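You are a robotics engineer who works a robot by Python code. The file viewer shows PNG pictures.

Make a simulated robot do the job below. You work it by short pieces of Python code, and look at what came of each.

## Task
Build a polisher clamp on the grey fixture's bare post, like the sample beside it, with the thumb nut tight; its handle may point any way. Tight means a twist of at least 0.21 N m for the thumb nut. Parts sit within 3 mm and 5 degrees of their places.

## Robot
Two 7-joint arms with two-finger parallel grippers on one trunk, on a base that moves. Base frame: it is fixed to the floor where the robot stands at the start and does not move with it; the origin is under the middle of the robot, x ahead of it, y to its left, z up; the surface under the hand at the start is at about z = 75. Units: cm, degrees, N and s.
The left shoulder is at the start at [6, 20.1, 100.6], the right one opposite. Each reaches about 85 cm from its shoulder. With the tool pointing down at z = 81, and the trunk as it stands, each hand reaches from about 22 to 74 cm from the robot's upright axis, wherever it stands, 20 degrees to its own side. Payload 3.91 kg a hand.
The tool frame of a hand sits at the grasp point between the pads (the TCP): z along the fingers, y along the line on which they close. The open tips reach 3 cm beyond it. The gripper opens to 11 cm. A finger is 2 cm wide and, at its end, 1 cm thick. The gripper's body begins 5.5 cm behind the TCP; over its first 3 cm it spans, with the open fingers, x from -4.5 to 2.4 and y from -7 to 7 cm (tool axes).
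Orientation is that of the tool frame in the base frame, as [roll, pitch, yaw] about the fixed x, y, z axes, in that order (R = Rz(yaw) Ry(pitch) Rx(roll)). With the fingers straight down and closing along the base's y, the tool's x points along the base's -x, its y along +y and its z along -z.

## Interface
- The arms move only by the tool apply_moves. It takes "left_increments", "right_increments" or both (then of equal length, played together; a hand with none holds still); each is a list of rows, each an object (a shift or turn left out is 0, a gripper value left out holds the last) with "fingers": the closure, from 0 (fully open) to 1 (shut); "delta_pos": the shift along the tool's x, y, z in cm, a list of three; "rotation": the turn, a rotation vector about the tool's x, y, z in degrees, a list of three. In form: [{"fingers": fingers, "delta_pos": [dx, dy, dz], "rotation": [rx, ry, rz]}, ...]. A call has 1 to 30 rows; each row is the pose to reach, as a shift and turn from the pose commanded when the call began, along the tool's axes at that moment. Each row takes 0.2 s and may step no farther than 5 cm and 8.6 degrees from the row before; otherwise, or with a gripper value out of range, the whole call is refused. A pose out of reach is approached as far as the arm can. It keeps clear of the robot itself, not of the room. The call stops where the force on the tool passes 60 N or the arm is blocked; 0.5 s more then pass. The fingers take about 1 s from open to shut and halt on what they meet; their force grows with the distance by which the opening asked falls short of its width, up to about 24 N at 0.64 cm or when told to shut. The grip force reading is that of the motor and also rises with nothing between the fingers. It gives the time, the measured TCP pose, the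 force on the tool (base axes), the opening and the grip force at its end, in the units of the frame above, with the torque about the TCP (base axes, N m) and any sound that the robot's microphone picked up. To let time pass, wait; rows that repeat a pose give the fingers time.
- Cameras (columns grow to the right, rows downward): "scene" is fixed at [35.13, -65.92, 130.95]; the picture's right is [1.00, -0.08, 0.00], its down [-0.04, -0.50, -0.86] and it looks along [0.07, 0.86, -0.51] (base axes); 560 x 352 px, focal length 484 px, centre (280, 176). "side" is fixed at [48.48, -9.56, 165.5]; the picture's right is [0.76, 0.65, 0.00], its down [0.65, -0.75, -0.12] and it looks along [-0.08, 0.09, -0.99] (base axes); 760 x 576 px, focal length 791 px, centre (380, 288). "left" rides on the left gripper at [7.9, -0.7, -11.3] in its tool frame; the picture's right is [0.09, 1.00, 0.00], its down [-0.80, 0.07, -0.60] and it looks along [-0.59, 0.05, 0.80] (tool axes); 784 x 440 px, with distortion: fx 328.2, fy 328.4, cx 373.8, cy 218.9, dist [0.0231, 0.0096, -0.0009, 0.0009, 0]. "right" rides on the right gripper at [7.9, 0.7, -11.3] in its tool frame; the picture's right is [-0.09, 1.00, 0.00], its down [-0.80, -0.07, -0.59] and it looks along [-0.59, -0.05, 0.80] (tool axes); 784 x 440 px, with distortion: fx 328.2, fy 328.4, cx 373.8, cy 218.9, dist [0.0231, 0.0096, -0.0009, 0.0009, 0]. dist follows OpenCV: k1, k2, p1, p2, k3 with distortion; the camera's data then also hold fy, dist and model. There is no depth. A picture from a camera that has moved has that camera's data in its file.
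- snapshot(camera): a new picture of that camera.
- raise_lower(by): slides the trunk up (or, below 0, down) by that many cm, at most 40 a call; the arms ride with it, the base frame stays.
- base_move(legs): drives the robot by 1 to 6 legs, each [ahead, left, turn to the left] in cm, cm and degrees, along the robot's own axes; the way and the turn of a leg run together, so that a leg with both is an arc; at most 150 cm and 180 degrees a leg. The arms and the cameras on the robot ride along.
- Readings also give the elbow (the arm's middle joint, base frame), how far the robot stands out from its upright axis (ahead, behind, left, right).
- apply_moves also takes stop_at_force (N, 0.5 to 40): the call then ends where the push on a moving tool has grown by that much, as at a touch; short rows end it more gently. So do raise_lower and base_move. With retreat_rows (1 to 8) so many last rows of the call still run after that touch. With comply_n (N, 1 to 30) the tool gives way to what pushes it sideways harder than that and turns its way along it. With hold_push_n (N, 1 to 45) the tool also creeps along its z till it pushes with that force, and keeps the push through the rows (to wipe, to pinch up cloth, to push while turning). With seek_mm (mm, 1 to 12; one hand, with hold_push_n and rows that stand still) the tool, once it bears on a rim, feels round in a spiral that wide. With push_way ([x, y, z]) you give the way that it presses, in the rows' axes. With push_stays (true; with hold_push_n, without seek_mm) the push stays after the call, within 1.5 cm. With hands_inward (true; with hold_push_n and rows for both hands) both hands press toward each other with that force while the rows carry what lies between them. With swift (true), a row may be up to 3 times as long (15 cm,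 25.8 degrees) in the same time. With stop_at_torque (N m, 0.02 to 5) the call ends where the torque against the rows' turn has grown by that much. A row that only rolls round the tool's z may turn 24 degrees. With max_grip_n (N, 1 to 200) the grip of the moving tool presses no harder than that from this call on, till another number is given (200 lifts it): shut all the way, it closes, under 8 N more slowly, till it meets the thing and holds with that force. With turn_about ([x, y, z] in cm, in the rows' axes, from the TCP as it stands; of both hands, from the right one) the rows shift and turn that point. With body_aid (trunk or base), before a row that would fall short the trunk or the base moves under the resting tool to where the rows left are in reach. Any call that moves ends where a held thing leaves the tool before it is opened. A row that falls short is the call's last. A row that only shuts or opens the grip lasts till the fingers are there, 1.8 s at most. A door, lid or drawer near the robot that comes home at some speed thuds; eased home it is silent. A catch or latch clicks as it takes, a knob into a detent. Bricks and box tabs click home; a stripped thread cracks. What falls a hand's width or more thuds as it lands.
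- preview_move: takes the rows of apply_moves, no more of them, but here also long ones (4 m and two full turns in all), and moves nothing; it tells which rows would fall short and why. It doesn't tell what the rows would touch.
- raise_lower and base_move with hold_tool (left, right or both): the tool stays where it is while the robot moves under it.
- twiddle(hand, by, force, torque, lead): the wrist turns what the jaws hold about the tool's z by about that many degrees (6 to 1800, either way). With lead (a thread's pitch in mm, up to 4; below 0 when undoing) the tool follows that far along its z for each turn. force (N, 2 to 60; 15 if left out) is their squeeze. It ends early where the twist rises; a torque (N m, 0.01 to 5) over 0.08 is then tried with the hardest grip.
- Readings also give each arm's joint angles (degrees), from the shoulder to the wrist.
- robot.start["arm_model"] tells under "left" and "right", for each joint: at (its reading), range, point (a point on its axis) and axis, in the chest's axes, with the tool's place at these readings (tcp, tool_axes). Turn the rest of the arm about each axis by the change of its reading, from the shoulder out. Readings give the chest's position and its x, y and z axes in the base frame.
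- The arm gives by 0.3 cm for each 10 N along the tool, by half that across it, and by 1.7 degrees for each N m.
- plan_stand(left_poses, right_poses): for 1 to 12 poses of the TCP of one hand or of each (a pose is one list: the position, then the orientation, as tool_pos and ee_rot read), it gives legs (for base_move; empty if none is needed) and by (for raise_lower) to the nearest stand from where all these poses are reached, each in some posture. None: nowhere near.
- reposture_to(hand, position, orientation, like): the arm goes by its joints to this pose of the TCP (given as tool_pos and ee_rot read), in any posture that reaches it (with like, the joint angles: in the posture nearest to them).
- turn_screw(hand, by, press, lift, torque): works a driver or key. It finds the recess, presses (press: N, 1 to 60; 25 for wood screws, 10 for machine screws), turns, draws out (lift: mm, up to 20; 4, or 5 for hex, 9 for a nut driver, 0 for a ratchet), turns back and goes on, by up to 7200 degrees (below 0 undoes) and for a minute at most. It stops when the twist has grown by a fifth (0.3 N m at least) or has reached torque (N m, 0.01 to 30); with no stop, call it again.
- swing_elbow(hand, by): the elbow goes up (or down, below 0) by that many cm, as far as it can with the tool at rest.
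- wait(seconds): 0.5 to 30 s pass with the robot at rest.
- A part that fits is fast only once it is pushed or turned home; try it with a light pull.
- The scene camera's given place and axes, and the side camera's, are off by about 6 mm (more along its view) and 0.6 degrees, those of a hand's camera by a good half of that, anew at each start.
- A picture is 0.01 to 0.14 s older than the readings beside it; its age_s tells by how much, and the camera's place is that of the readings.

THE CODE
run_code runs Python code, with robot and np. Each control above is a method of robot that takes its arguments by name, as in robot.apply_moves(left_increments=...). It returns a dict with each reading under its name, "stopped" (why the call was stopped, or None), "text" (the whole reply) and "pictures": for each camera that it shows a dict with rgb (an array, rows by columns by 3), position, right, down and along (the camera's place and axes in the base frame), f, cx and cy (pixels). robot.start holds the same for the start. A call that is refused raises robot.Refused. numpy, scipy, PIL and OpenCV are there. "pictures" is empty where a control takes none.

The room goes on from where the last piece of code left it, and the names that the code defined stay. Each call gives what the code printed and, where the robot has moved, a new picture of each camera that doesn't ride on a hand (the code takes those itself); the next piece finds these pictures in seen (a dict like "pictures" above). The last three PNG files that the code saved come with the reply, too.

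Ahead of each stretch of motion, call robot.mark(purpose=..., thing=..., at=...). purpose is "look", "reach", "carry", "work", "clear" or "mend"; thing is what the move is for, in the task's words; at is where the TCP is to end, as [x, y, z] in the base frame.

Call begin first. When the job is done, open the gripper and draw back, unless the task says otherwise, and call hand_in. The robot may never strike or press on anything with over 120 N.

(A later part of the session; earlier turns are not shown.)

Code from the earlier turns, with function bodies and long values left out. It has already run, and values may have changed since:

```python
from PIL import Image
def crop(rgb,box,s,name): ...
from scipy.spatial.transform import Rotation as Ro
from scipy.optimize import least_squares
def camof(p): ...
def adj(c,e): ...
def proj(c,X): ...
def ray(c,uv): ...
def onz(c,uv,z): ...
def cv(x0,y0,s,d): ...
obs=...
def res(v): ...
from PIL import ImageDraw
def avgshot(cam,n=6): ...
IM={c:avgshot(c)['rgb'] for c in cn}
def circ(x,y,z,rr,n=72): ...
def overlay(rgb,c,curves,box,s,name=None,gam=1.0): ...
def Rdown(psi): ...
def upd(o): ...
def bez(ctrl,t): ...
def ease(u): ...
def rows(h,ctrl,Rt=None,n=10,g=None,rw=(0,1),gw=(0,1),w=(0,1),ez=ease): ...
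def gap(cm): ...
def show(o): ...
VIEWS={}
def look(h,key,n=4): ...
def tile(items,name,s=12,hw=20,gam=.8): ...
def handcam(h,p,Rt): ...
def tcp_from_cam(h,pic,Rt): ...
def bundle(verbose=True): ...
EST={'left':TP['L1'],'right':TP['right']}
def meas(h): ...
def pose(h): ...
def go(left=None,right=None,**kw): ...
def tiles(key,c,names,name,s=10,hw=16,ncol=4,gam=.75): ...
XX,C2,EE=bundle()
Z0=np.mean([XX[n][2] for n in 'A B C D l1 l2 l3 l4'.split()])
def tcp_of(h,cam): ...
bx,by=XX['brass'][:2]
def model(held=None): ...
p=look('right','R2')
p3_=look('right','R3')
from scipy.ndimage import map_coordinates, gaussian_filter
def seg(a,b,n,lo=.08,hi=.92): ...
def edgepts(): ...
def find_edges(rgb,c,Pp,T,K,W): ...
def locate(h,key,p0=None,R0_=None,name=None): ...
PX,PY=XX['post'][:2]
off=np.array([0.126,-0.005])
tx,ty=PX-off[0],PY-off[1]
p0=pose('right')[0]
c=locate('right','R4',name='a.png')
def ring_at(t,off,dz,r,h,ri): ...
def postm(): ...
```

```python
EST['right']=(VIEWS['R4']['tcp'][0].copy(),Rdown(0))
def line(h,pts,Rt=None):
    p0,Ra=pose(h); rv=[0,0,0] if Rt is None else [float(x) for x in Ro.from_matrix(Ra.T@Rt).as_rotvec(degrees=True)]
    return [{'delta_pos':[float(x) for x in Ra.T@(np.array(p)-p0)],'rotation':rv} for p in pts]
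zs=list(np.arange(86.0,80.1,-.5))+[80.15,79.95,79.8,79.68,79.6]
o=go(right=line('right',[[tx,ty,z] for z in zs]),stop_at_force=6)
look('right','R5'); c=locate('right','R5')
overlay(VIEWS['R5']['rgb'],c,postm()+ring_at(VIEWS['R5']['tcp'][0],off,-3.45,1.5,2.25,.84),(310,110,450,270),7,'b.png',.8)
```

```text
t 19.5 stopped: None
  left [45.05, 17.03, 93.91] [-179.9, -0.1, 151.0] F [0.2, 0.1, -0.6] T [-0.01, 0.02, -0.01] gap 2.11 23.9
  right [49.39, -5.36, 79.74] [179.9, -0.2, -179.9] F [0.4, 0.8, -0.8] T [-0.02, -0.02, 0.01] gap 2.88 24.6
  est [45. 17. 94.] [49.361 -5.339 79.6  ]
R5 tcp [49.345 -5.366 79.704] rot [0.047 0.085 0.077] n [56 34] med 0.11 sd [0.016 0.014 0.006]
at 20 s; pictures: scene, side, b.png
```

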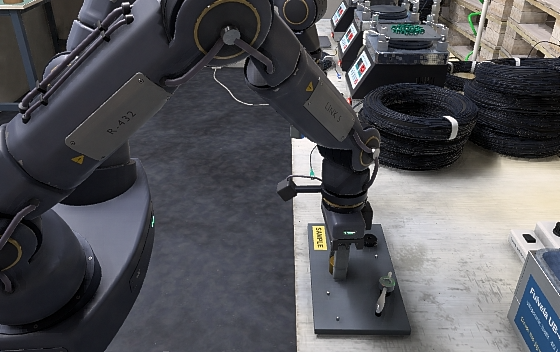

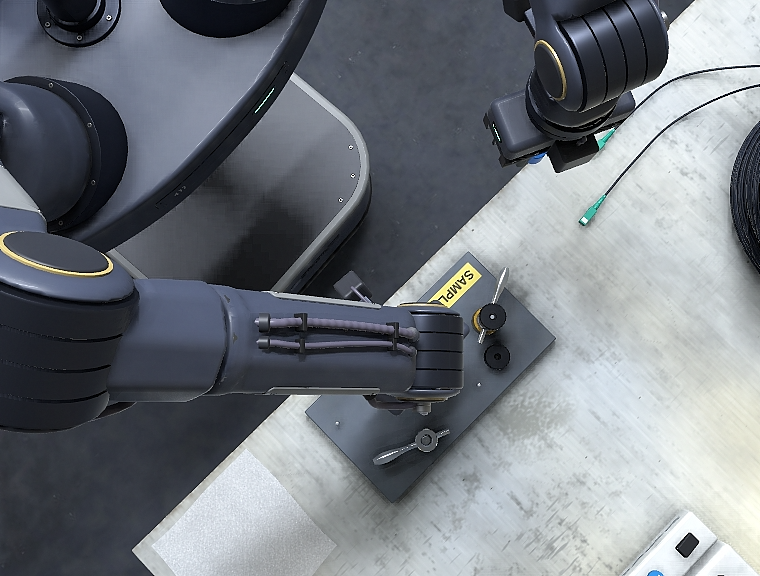

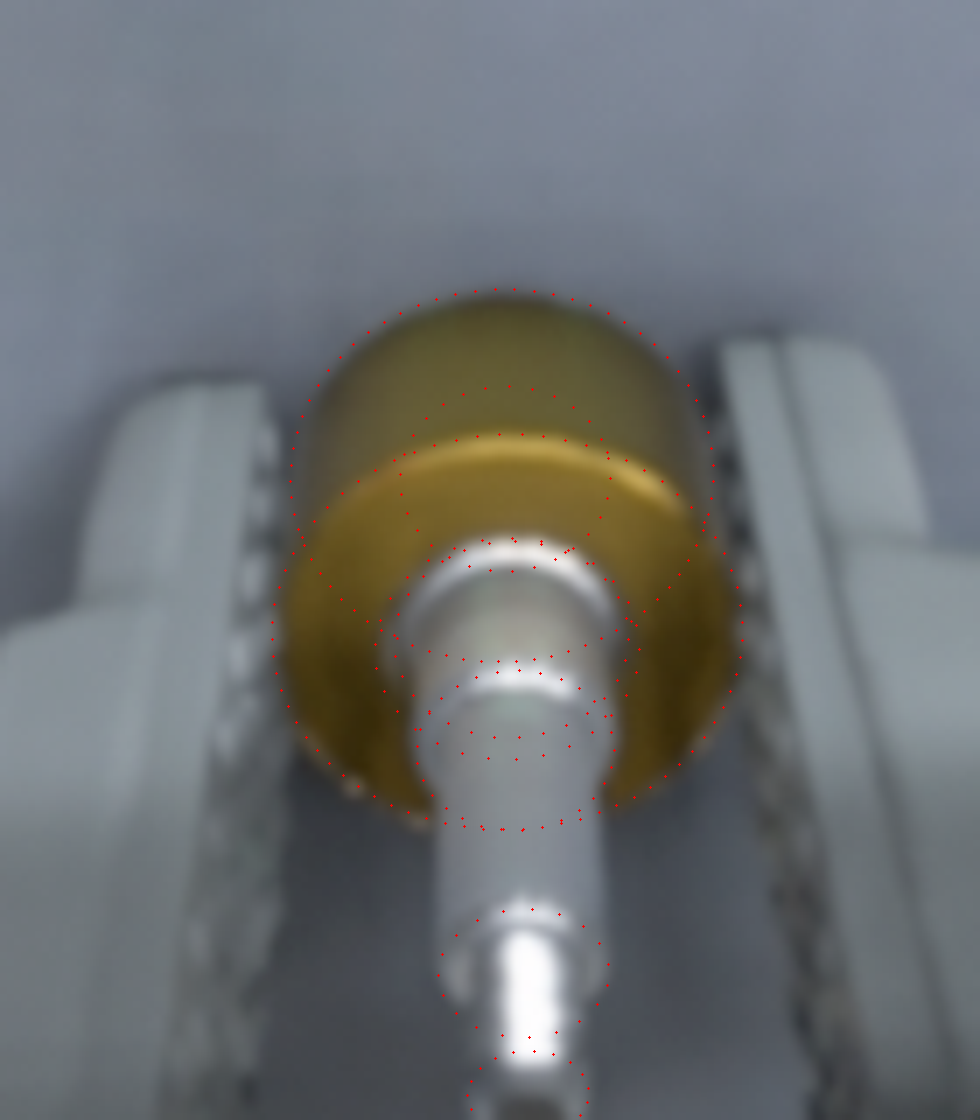

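```python
def tri(pairs):
    A=np.zeros((3,3)); b=np.zeros(3)
    for c,uv in pairs:
        d=ray(c,uv)[0]; d/=np.linalg.norm(d); M=np.eye(3)-np.outer(d,d); A+=M; b+=M@c['t']
    return np.linalg.solve(A,b)
tip=tri([(C2['side'],(300+300/4,240+886/4)),(VIEWS['R1']['cam'],(394/2,263/2)),(VIEWS['R3']['cam'],(248/2,404/2)),(VIEWS['R4']['cam'],(456/2,410/2))])
d=tip-XX['hub']; print(tip,np.degrees(np.arctan2(d[1],d[0]))%360,np.linalg.norm(d[:2]))
hx,hy=XX['hub'][:2]; sx,sy=XX['snut'][:2]; nx,ny=XX['nut'][:2]
c=VIEWS['R3']['cam']
overlay(VIEWS['R3']['rgb'],c,[circ(hx,hy,Z0,.9),circ(hx,hy,Z0+1.1,1.22),circ(hx,hy,Z0+2.3,1.22),circ(hx,hy,Z0+2.3,.66)],(215,190,315,275),11,'a.png',.7)
overlay(VIEWS['R3']['rgb'],c,[circ(sx,sy,Z0,1.5),circ(sx,sy,Z0+2.25,1.22),circ(sx,sy,Z0+3.45,1.22),circ(sx,sy,Z0+5.45,1.1),circ(sx,sy,Z0+5.95,1.45),circ(sx,sy,Z0+6.9,1.45),circ(nx,ny,Z0,1.1),circ(nx,ny,Z0+1.5,1.45)],(455,95,735,275),5,'b.png',.6)
overlay(IM['scene'],C2['scene'],[circ(hx,hy,Z0,.9,30),circ(hx,hy,Z0+1.1,1.22,30),circ(hx,hy,Z0+2.3,1.22,30),circ(nx,ny,Z0,1.1,30),circ(nx,ny,Z0+1.5,1.45,30)],(350,225,410,305),13,'c.png',.6)
```

```text
[ 53.269 -16.307  78.192] 242.88834634184718 6.080273330600298
at 20 s; pictures: a.png, b.png, c.png
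```

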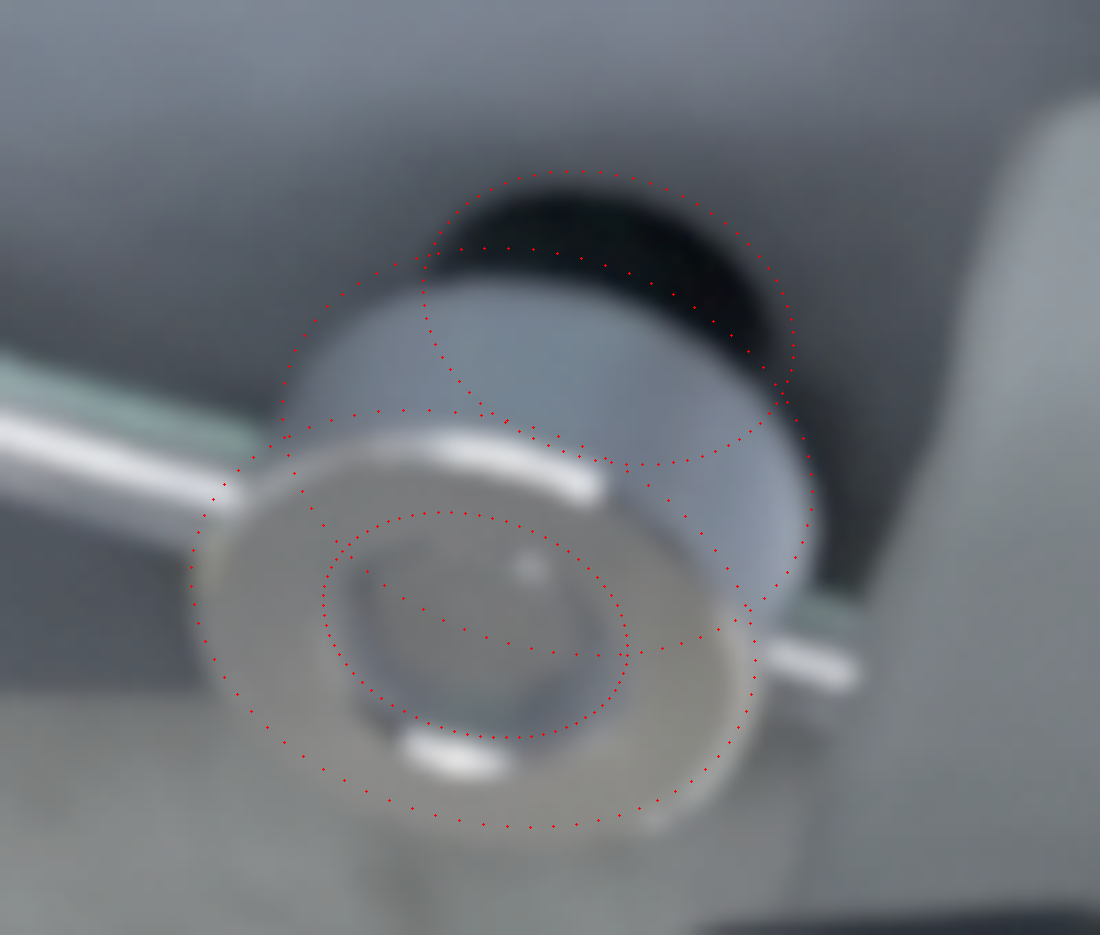

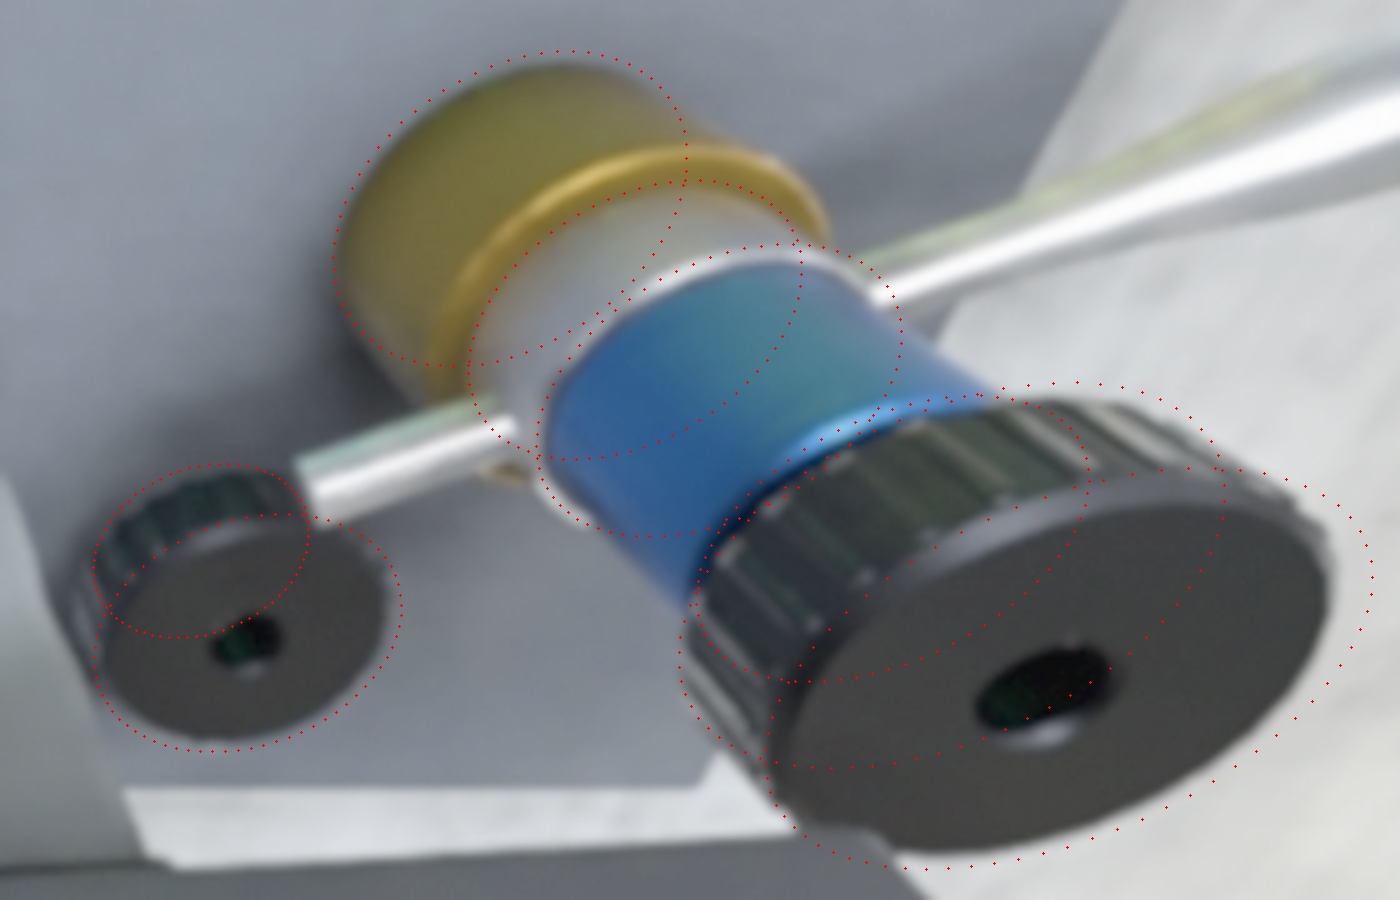

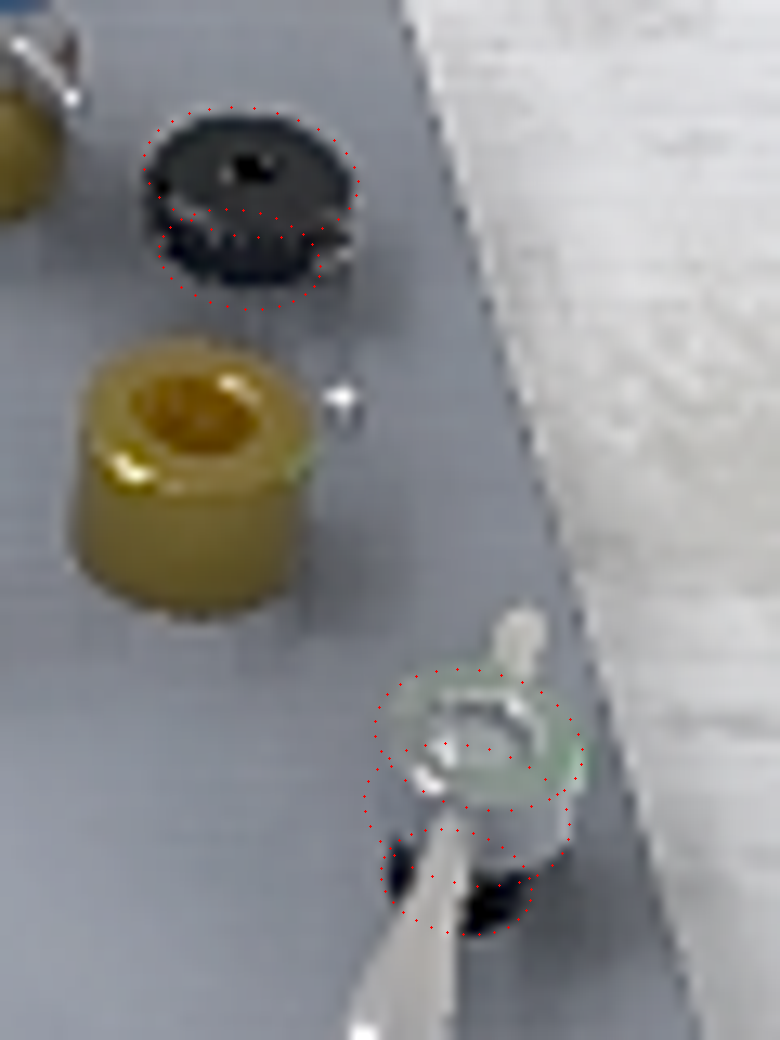

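```python
EST['right']=(np.array([49.345,-5.366,79.65]),Rdown(0))
robot.mark(purpose='clear',thing='brass ring',at=[49.35,-5.37,86])
o=go(right=[{'fingers':gap(4.3)}])
robot.mark(purpose='reach',thing='handle',at=[hx,hy,80.7])
o=go(right=rows('right',[[49.35,-5.37,89.5],[55.5,-10.5,90.5],[hx+.03,hy,84.8]],Rdown(63),n=14,rw=(.15,.95)))
look('right','R6'); c=locate('right','R6',name='a.png')
def hubm(x,y,zb): return [circ(x,y,zb+.05,1.22),circ(x,y,zb+1.15,1.22),circ(x,y,zb+1.2,.68,30)]
overlay(VIEWS['R6']['rgb'],c,hubm(hx,hy,Z0+1.2),(320,20,450,200),7,'b.png',.8)
```

```text
t 20.3 stopped: None
  left [45.05, 17.02, 93.92] [-179.9, -0.1, 151.0] F [-0.1, -0.7, -0.4] T [0.01, 0.01, -0.01] gap 2.11 24.0
  right [49.45, -5.3, 79.81] [179.9, -0.2, -180.0] F [0.0, 0.4, -0.1] T [-0.01, -0.01, 0.0] gap 4.31 0.0
  est [45. 17. 94.] [49.345 -5.366 79.65 ]
t 23.4 stopped: None
  left [45.05, 17.01, 93.95] [-179.9, -0.1, 151.0] F [-0.2, 0.8, 0.1] T [-0.01, -0.02, -0.06] gap 2.11 24.3
  right [56.14, -10.97, 85.07] [179.9, -0.1, -117.1] F [-0.1, -0.3, -1.1] T [0.02, -0.01, 0.0] gap 4.31 0.0
  est [45. 17. 94.] [ 56.07  -10.894  84.8  ]
R6 tcp [ 56.089 -10.62   84.622] rot [-0.003  0.008 -0.032] n [24  7] med 0.13 sd [0.032 0.069 0.058]
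at 23 s; pictures: scene, side, a.png, b.png
```

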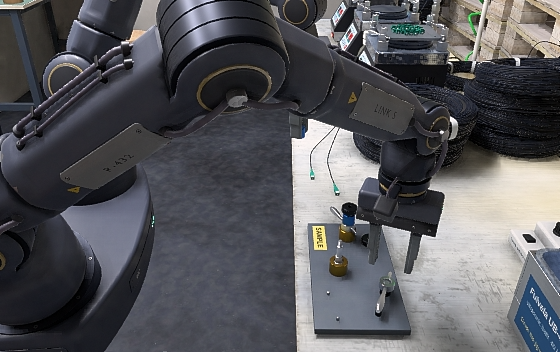

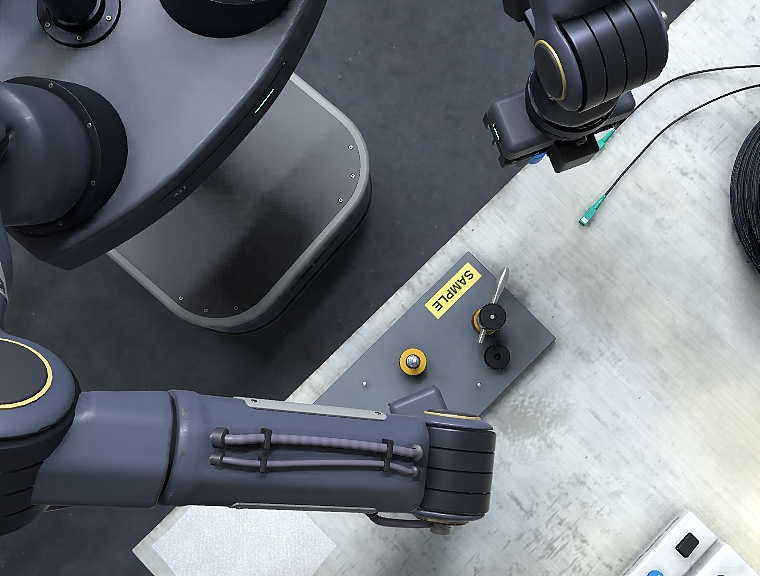

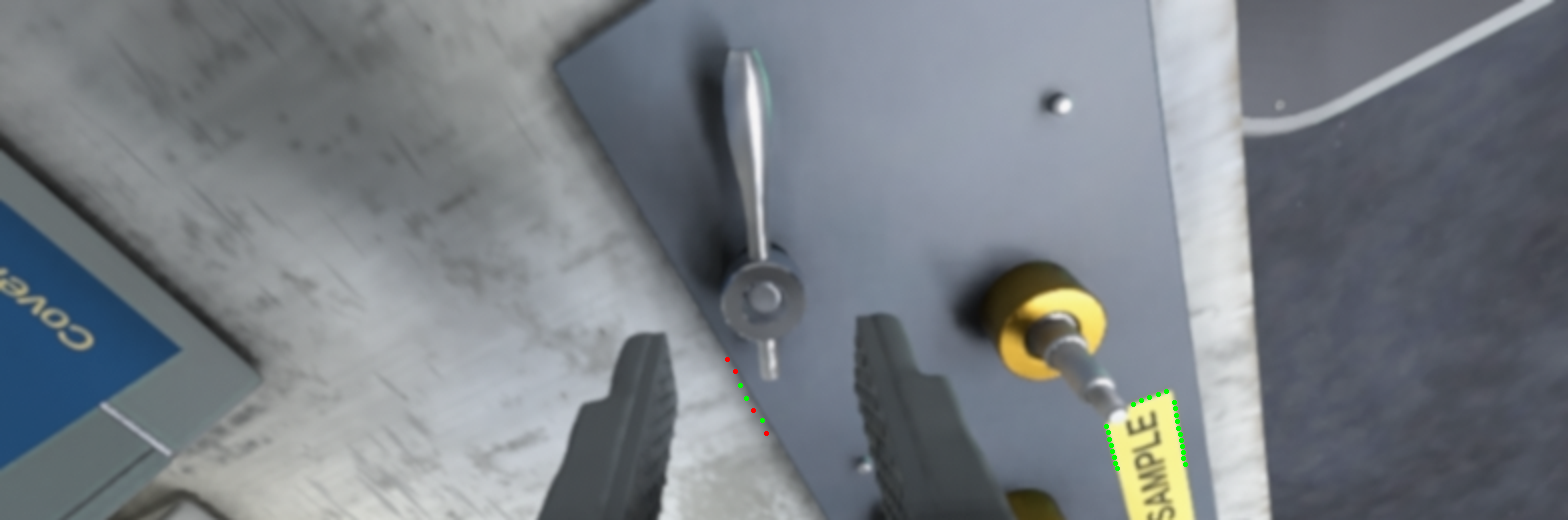

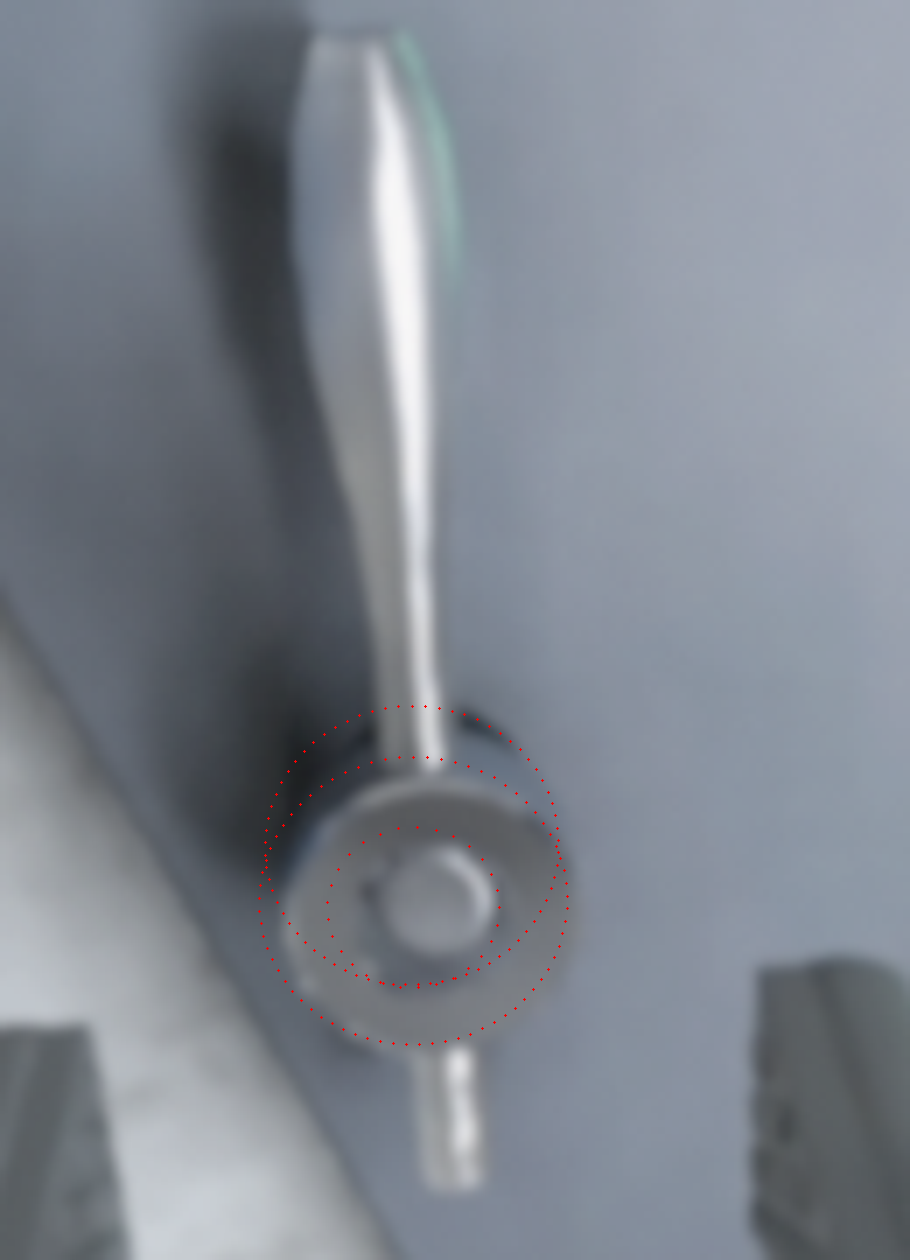

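```python
def edgepts(cam=None):
    Pp,T,K=[],[],[]
    ls=[('l1','l2',8,0),('l2','l3',20,0),('l3','l4',8,0),('l4','l1',20,0)]
    ctr=(XX['A']+XX['C'])/2
    for a,b,n in(('A','B',30),('B','C',40),('C','D',30),('D','A',40)):
        m=(XX[a]+XX[b])/2; o_=m-ctr
        if cam is None or (cam['t']-m)[:2]@o_[:2]<0: ls.append((a,b,n,1))
    for a,b,n,k in ls:
        p,t=seg(XX[a],XX[b],n); Pp.append(p); T.append(t); K+=[k]*n
    return np.vstack(Pp),np.vstack(T),np.array(K)
def locate(h,key,p0=None,name=None,pts=None):
    pic=VIEWS[key]; pe,Re=pic['pose']
    if p0 is not None: pe=np.array(p0,float)
    E=EE[2 if h=='left' else 3]
    mk=lambda v: adj(handcam(h,pe+v[:3],Ro.from_rotvec(v[3:],degrees=True).as_matrix()@Re),E)
    v=np.zeros(6); Pp,T,K=edgepts(mk(v))
    fp=lambda v: (proj(mk(v),np.array([XX[n] for n in pts]))-np.array(list(pts.values()))).ravel()/0.3 if pts else np.zeros(0)
    if pts: v=least_squares(lambda v:np.r_[fp(v),v[:3]/.2,v[3:]/.12],v).x
    for W in((4,3) if pts else (9,4,3)):
        ed=find_edges(pic['rgb'],mk(v),Pp,T,K,W); I=[e[0] for e in ed]; Q=np.array([e[1] for e in ed]); N=np.array([e[2] for e in ed])
        f=lambda v: np.r_[((proj(mk(v),Pp[I])-Q)*N).sum(1)/0.6,fp(v),v[:3]/.2,v[3:]/.12]
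        s=least_squares(f,v,loss='cauchy',f_scale=1.5); v=s.x
    rr=f(v)[:len(I)]*.6
    print(key,'tcp',pe+v[:3],'rot',v[3:],'n',np.bincount(K[I],minlength=2),'med',np.median(np.abs(rr)).round(2),'sd',np.sqrt(np.diag(np.linalg.inv(s.jac.T@s.jac)))[:3],'pts',fp(v)*.3)
    pic['cam']=mk(v); pic['tcp']=(pe+v[:3],Ro.from_rotvec(v[3:],degrees=True).as_matrix()@Re)
    if name:
        im=Image.fromarray(pic['rgb'][:260]).resize((1568,520),Image.BICUBIC); d=ImageDraw.Draw(im)
        for q,r_ in zip(Q*2,rr): d.ellipse([q[0]-2,q[1]-2,q[0]+2,q[1]+2],fill=(0,255,0) if abs(r_)<1 else (255,0,0))
        im.save(name)
    return pic['cam']
c=locate('right','R6',name='a.png',pts=dict(C=(278,34),p2=(531,52),p3=(431,233)))
overlay(VIEWS['R6']['rgb'],c,hubm(hx,hy,Z0+1.2)+postm()+[circ(PX,PY,Z0+2.15,1.5),circ(PX,PY,Z0+.1,1.5)],(345,105,585,225),6,'b.png',.8)
print(tri([(C2['side'],obs['side']['hub']),(c,(320+428/7,20+915/7)),(VIEWS['R3']['cam'],(215+480/11,190+640/11)),(VIEWS['R1']['cam'],obs['R1']['hub'])]))
```

```text
R6 tcp [ 56.064 -10.854  84.82 ] rot [ 0.032 -0.012 -0.308] n [25 32] med 0.15 sd [0.028 0.029 0.041] pts [-4.344 -1.56   1.031  0.032  1.632  1.912]
[ 56.049 -10.873  78.598]
at 23 s; pictures: a.png, b.png
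```

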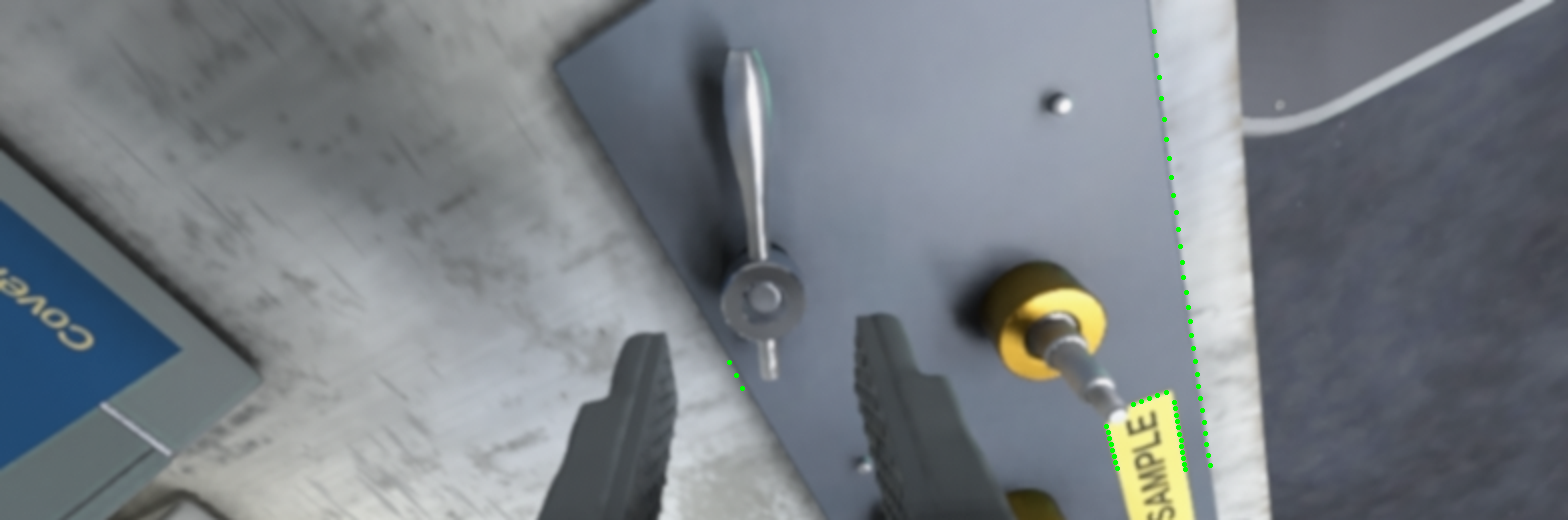

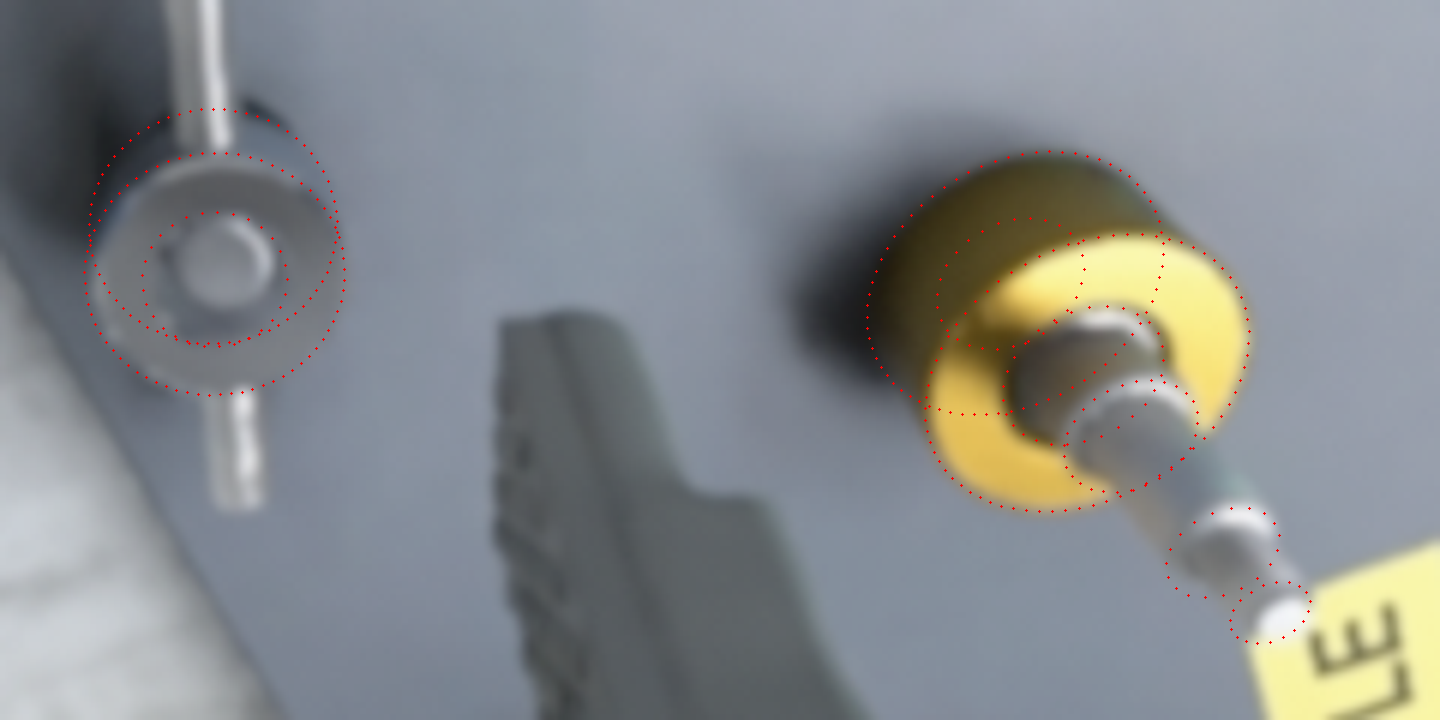

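```python
XX['hub']=np.array([56.047,-10.88,78.6]); hx,hy=XX['hub'][:2]
EST['right']=(np.array([56.07,-10.87,84.84]),Rdown(63))
o=go(right=rows('right',[[hx,hy,80.65]],n=5))
look('right','R7'); c=locate('right','R7')
overlay(VIEWS['R7']['rgb'],c,hubm(hx,hy,77.4)+postm()+[circ(PX,PY,Z0+2.15,1.5),circ(PX,PY,Z0+.1,1.5)],(310,110,620,275),5,'a.png',.8)
```

```text
t 25.0 stopped: None
  left [45.04, 17.02, 93.95] [-179.9, -0.1, 151.0] F [0.4, 0.0, 0.2] T [0.03, 0.02, 0.02] gap 2.11 23.6
  right [56.01, -10.9, 80.82] [179.9, -0.2, -117.2] F [0.4, 0.1, -0.3] T [0.01, 0.0, -0.02] gap 4.31 0.1
  est [45. 17. 94.] [ 56.047 -10.88   80.65 ]
R7 tcp [ 56.05  -10.879  80.703] rot [-0.055  0.006 -0.203] n [ 1 28] med 0.11 sd [0.019 0.071 0.024] pts []
at 25 s; pictures: scene, side, a.png
```

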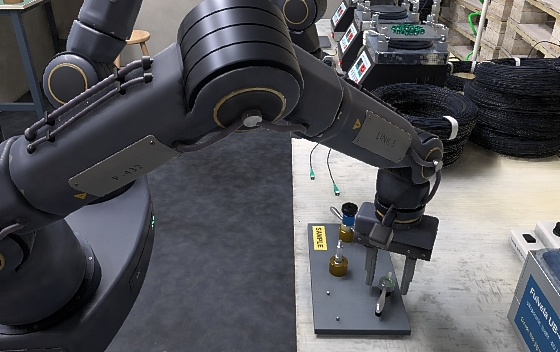

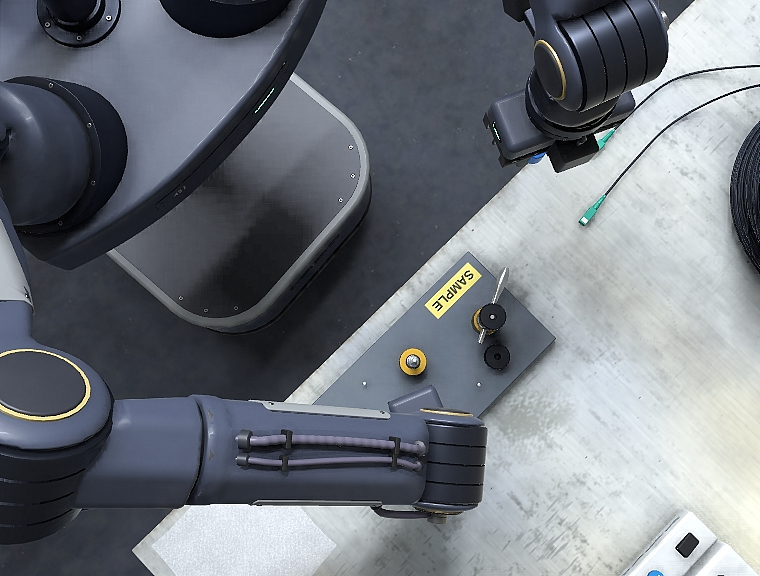

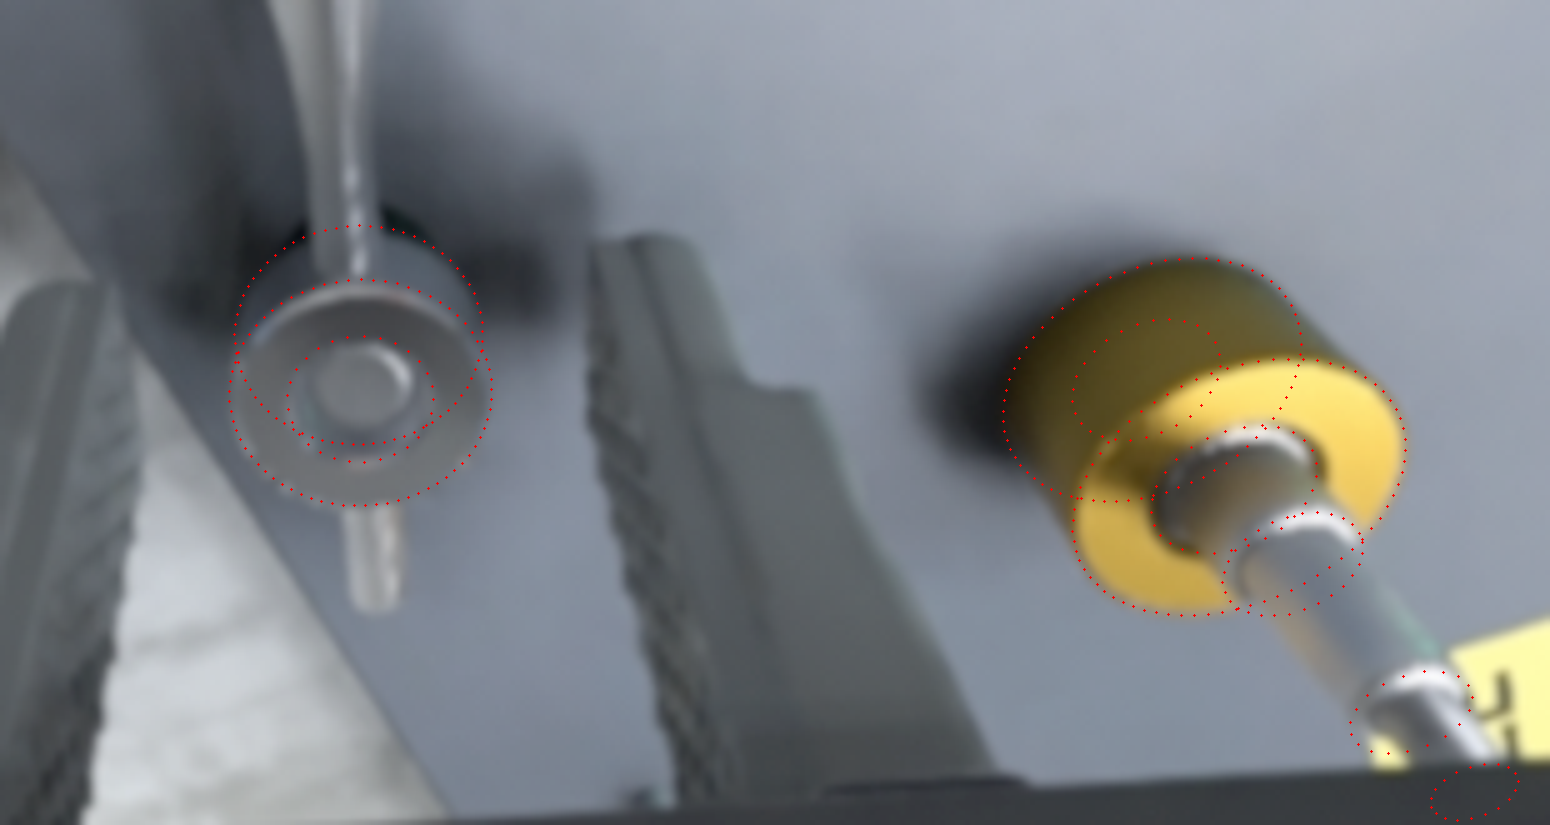

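```python
o=go(right=[{'fingers':1.0}])
look('right','R8'); c=locate('right','R8',p0=VIEWS['R7']['tcp'][0])
overlay(VIEWS['R8']['rgb'],c,hubm(hx,hy,77.4)+postm()+[circ(PX,PY,Z0+2.15,1.5),circ(PX,PY,Z0+.1,1.5)],(310,110,620,275),5,'a.png',.7)
```

```text
t 26.2 stopped: None
  left [45.04, 17.02, 93.95] [-179.9, -0.1, 151.0] F [0.2, 0.2, -0.2] T [0.03, 0.0, 0.02] gap 2.11 24.1
  right [55.99, -10.85, 80.86] [179.8, -0.2, -117.2] F [0.8, 0.2, 0.2] T [-0.03, 0.02, -0.01] gap 2.31 24.2
  est [45. 17. 94.] [ 56.047 -10.88   80.65 ]
R8 tcp [ 56.007 -10.841  80.75 ] rot [-0.045  0.009 -0.238] n [ 1 26] med 0.09 sd [0.021 0.071 0.03 ] pts []
at 26 s; pictures: scene, side, a.png
```

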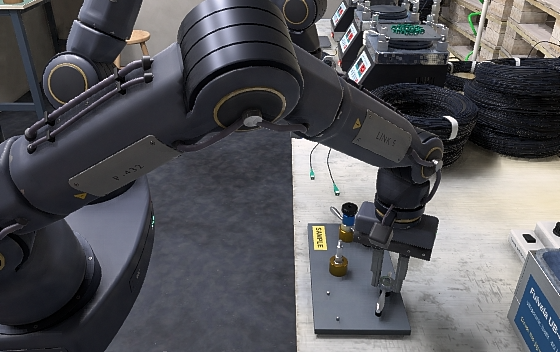

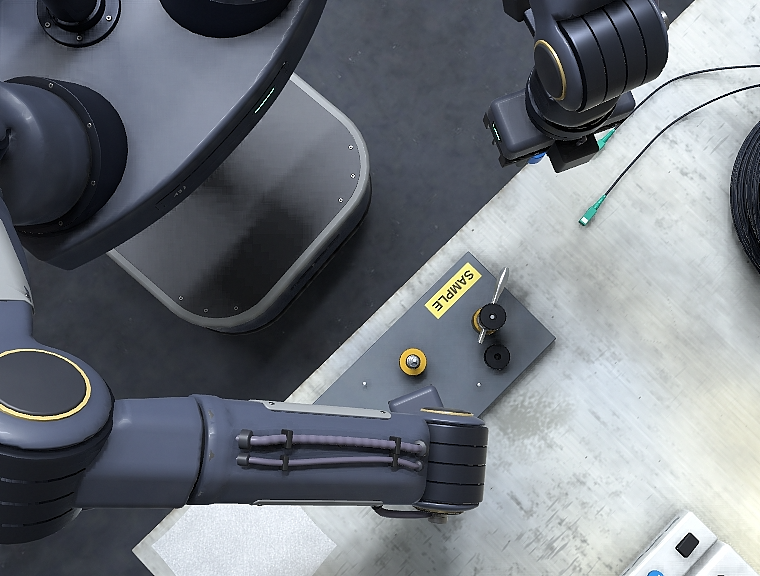

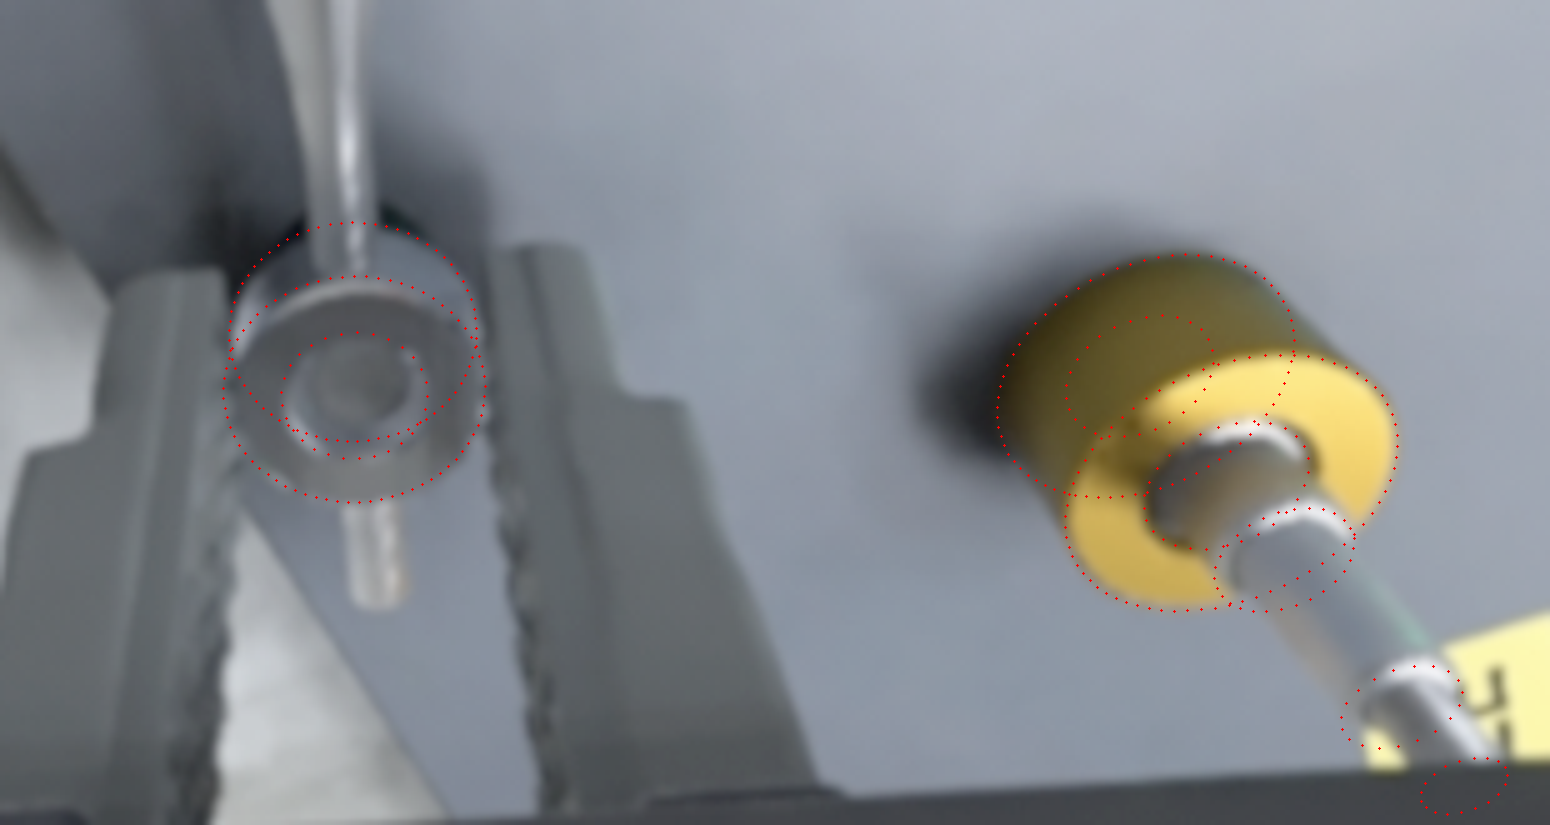

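```python
EST['right']=(np.array([56.01,-10.845,80.72]),Rdown(63))
off=np.array([0.013,-0.024]); tx,ty=PX-off[0],PY-off[1]
robot.mark(purpose='carry',thing='handle',at=[tx,ty,81.87])
p0=pose('right')[0]
o=go(right=rows('right',[[p0[0],p0[1],85],[p0[0],p0[1],88.5],[tx+.6,ty-.5,90],[tx,ty,86.5]],n=12))
look('right','R9'); c=locate('right','R9',name='a.png')
t=VIEWS['R9']['tcp'][0]
overlay(VIEWS['R9']['rgb'],c,hubm(t[0]+off[0],t[1]+off[1],t[2]-3.35)+postm()+[circ(PX,PY,Z0+2.15,1.5),circ(PX,PY,Z0+.1,1.5)],(310,90,450,250),7,'b.png',.7)
print('target',tx,ty)
```

```text
t 28.9 stopped: None
  left [45.04, 17.03, 93.94] [-179.9, -0.1, 151.0] F [0.0, 0.2, 0.5] T [0.0, 0.0, 0.02] gap 2.11 24.2
  right [49.6, -5.43, 86.64] [179.8, -0.3, -117.2] F [0.5, -0.7, 0.1] T [0.04, 0.03, 0.02] gap 2.31 24.3
  est [45. 17. 94.] [49.474 -5.32  86.5  ]
R9 tcp [49.577 -5.299 86.28 ] rot [-0.011  0.001 -0.14 ] n [29 38] med 0.12 sd [0.022 0.039 0.035] pts []
target 49.47389940711305 -5.3196626605177935
at 29 s; pictures: scene, side, a.png, b.png
```

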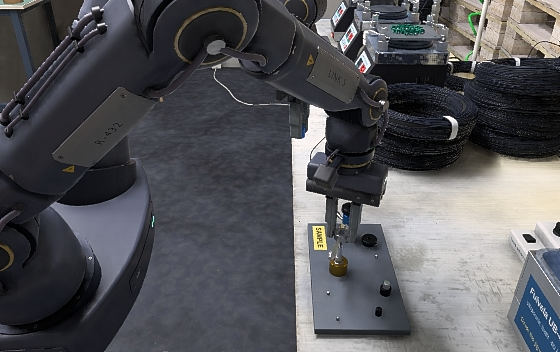

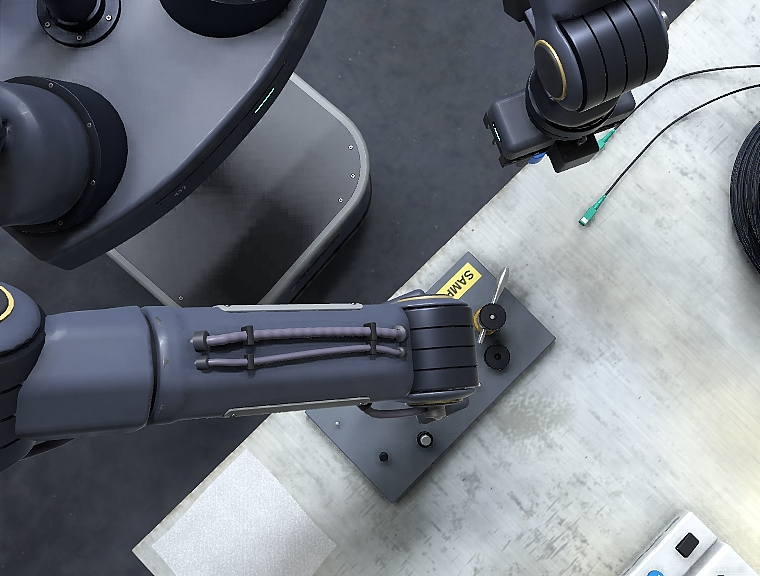

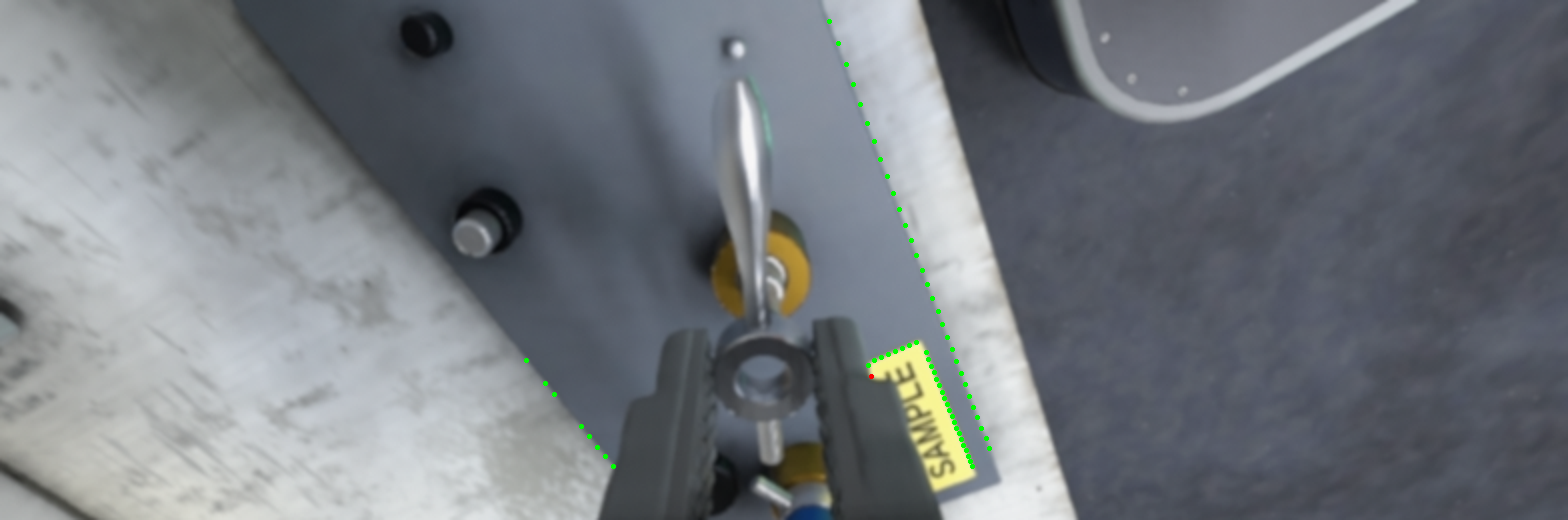

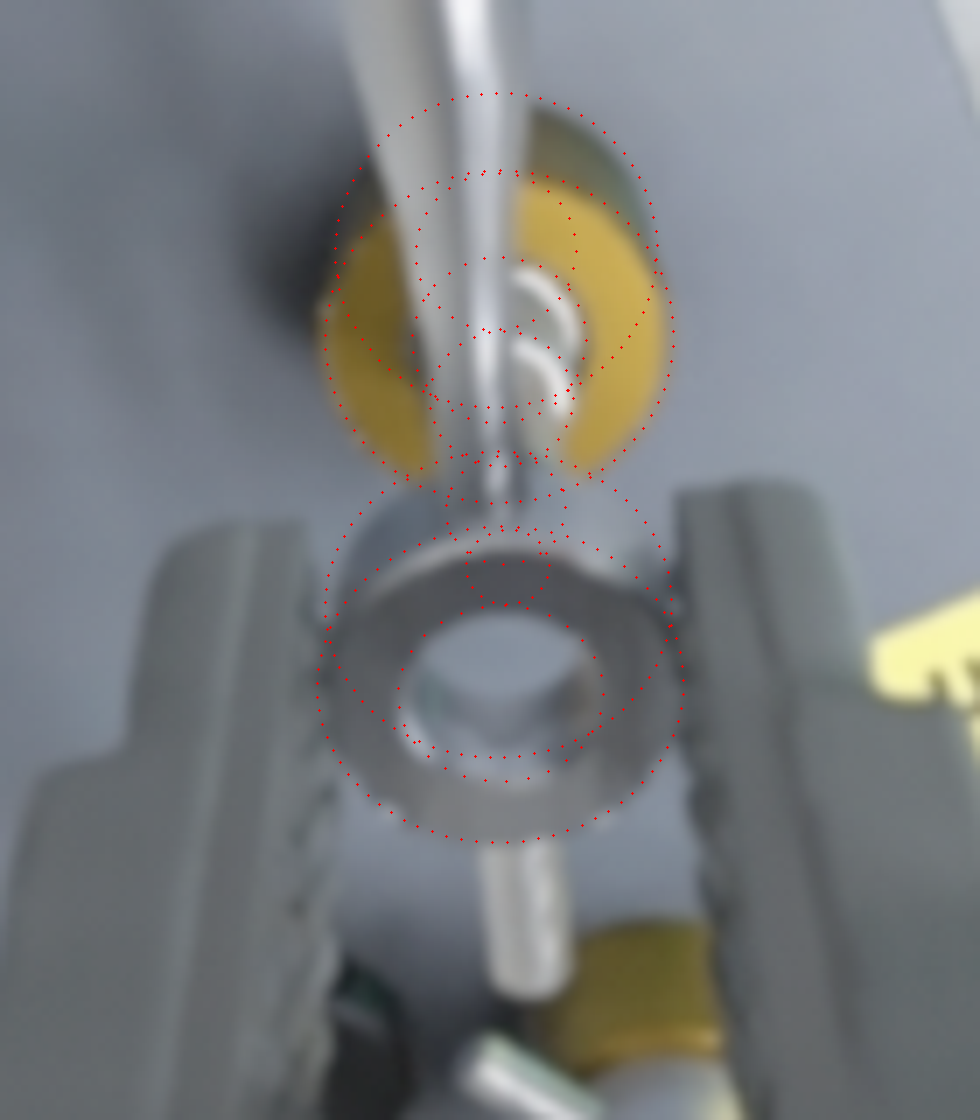

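```python
EST['right']=(np.array([49.57,-5.34,86.38]),Rdown(63))
zs=list(np.arange(86.0,82.4,-.5))+[82.2,82.0,81.87,81.77,81.7]
o=go(right=line('right',[[tx,ty,z] for z in zs]),stop_at_force=5)
look('right','R10'); c=locate('right','R10',name='a.png')
t=VIEWS['R10']['tcp'][0]
overlay(VIEWS['R10']['rgb'],c,hubm(t[0]+off[0],t[1]+off[1],t[2]-3.35)+postm()+[circ(PX,PY,Z0+2.15,1.5),circ(PX,PY,Z0+.1,1.5)],(310,110,450,270),7,'b.png',.7)
```

```text
t 31.3 stopped: stopped in row 10 (right hand): the force on the tool changed by as much as was asked; the commanded pose now lies on the row's line, as far along as the tool got
  left [45.04, 17.03, 93.95] [-179.9, -0.1, 151.0] F [0.2, -0.1, -1.0] T [0.01, -0.01, 0.02] gap 2.11 24.0
  right [49.64, -5.23, 82.89] [179.7, -0.2, -117.2] F [-0.7, -0.6, -0.9] T [-0.01, 0.04, -0.05] gap 2.31 24.5
  est [45. 17. 94.] [49.64 -5.23 82.89]
R10 tcp [49.654 -5.331 82.7  ] rot [-0.013 -0.013  0.025] n [15 38] med 0.12 sd [0.015 0.039 0.025] pts []
at 31 s; pictures: scene, side, a.png, b.png
```

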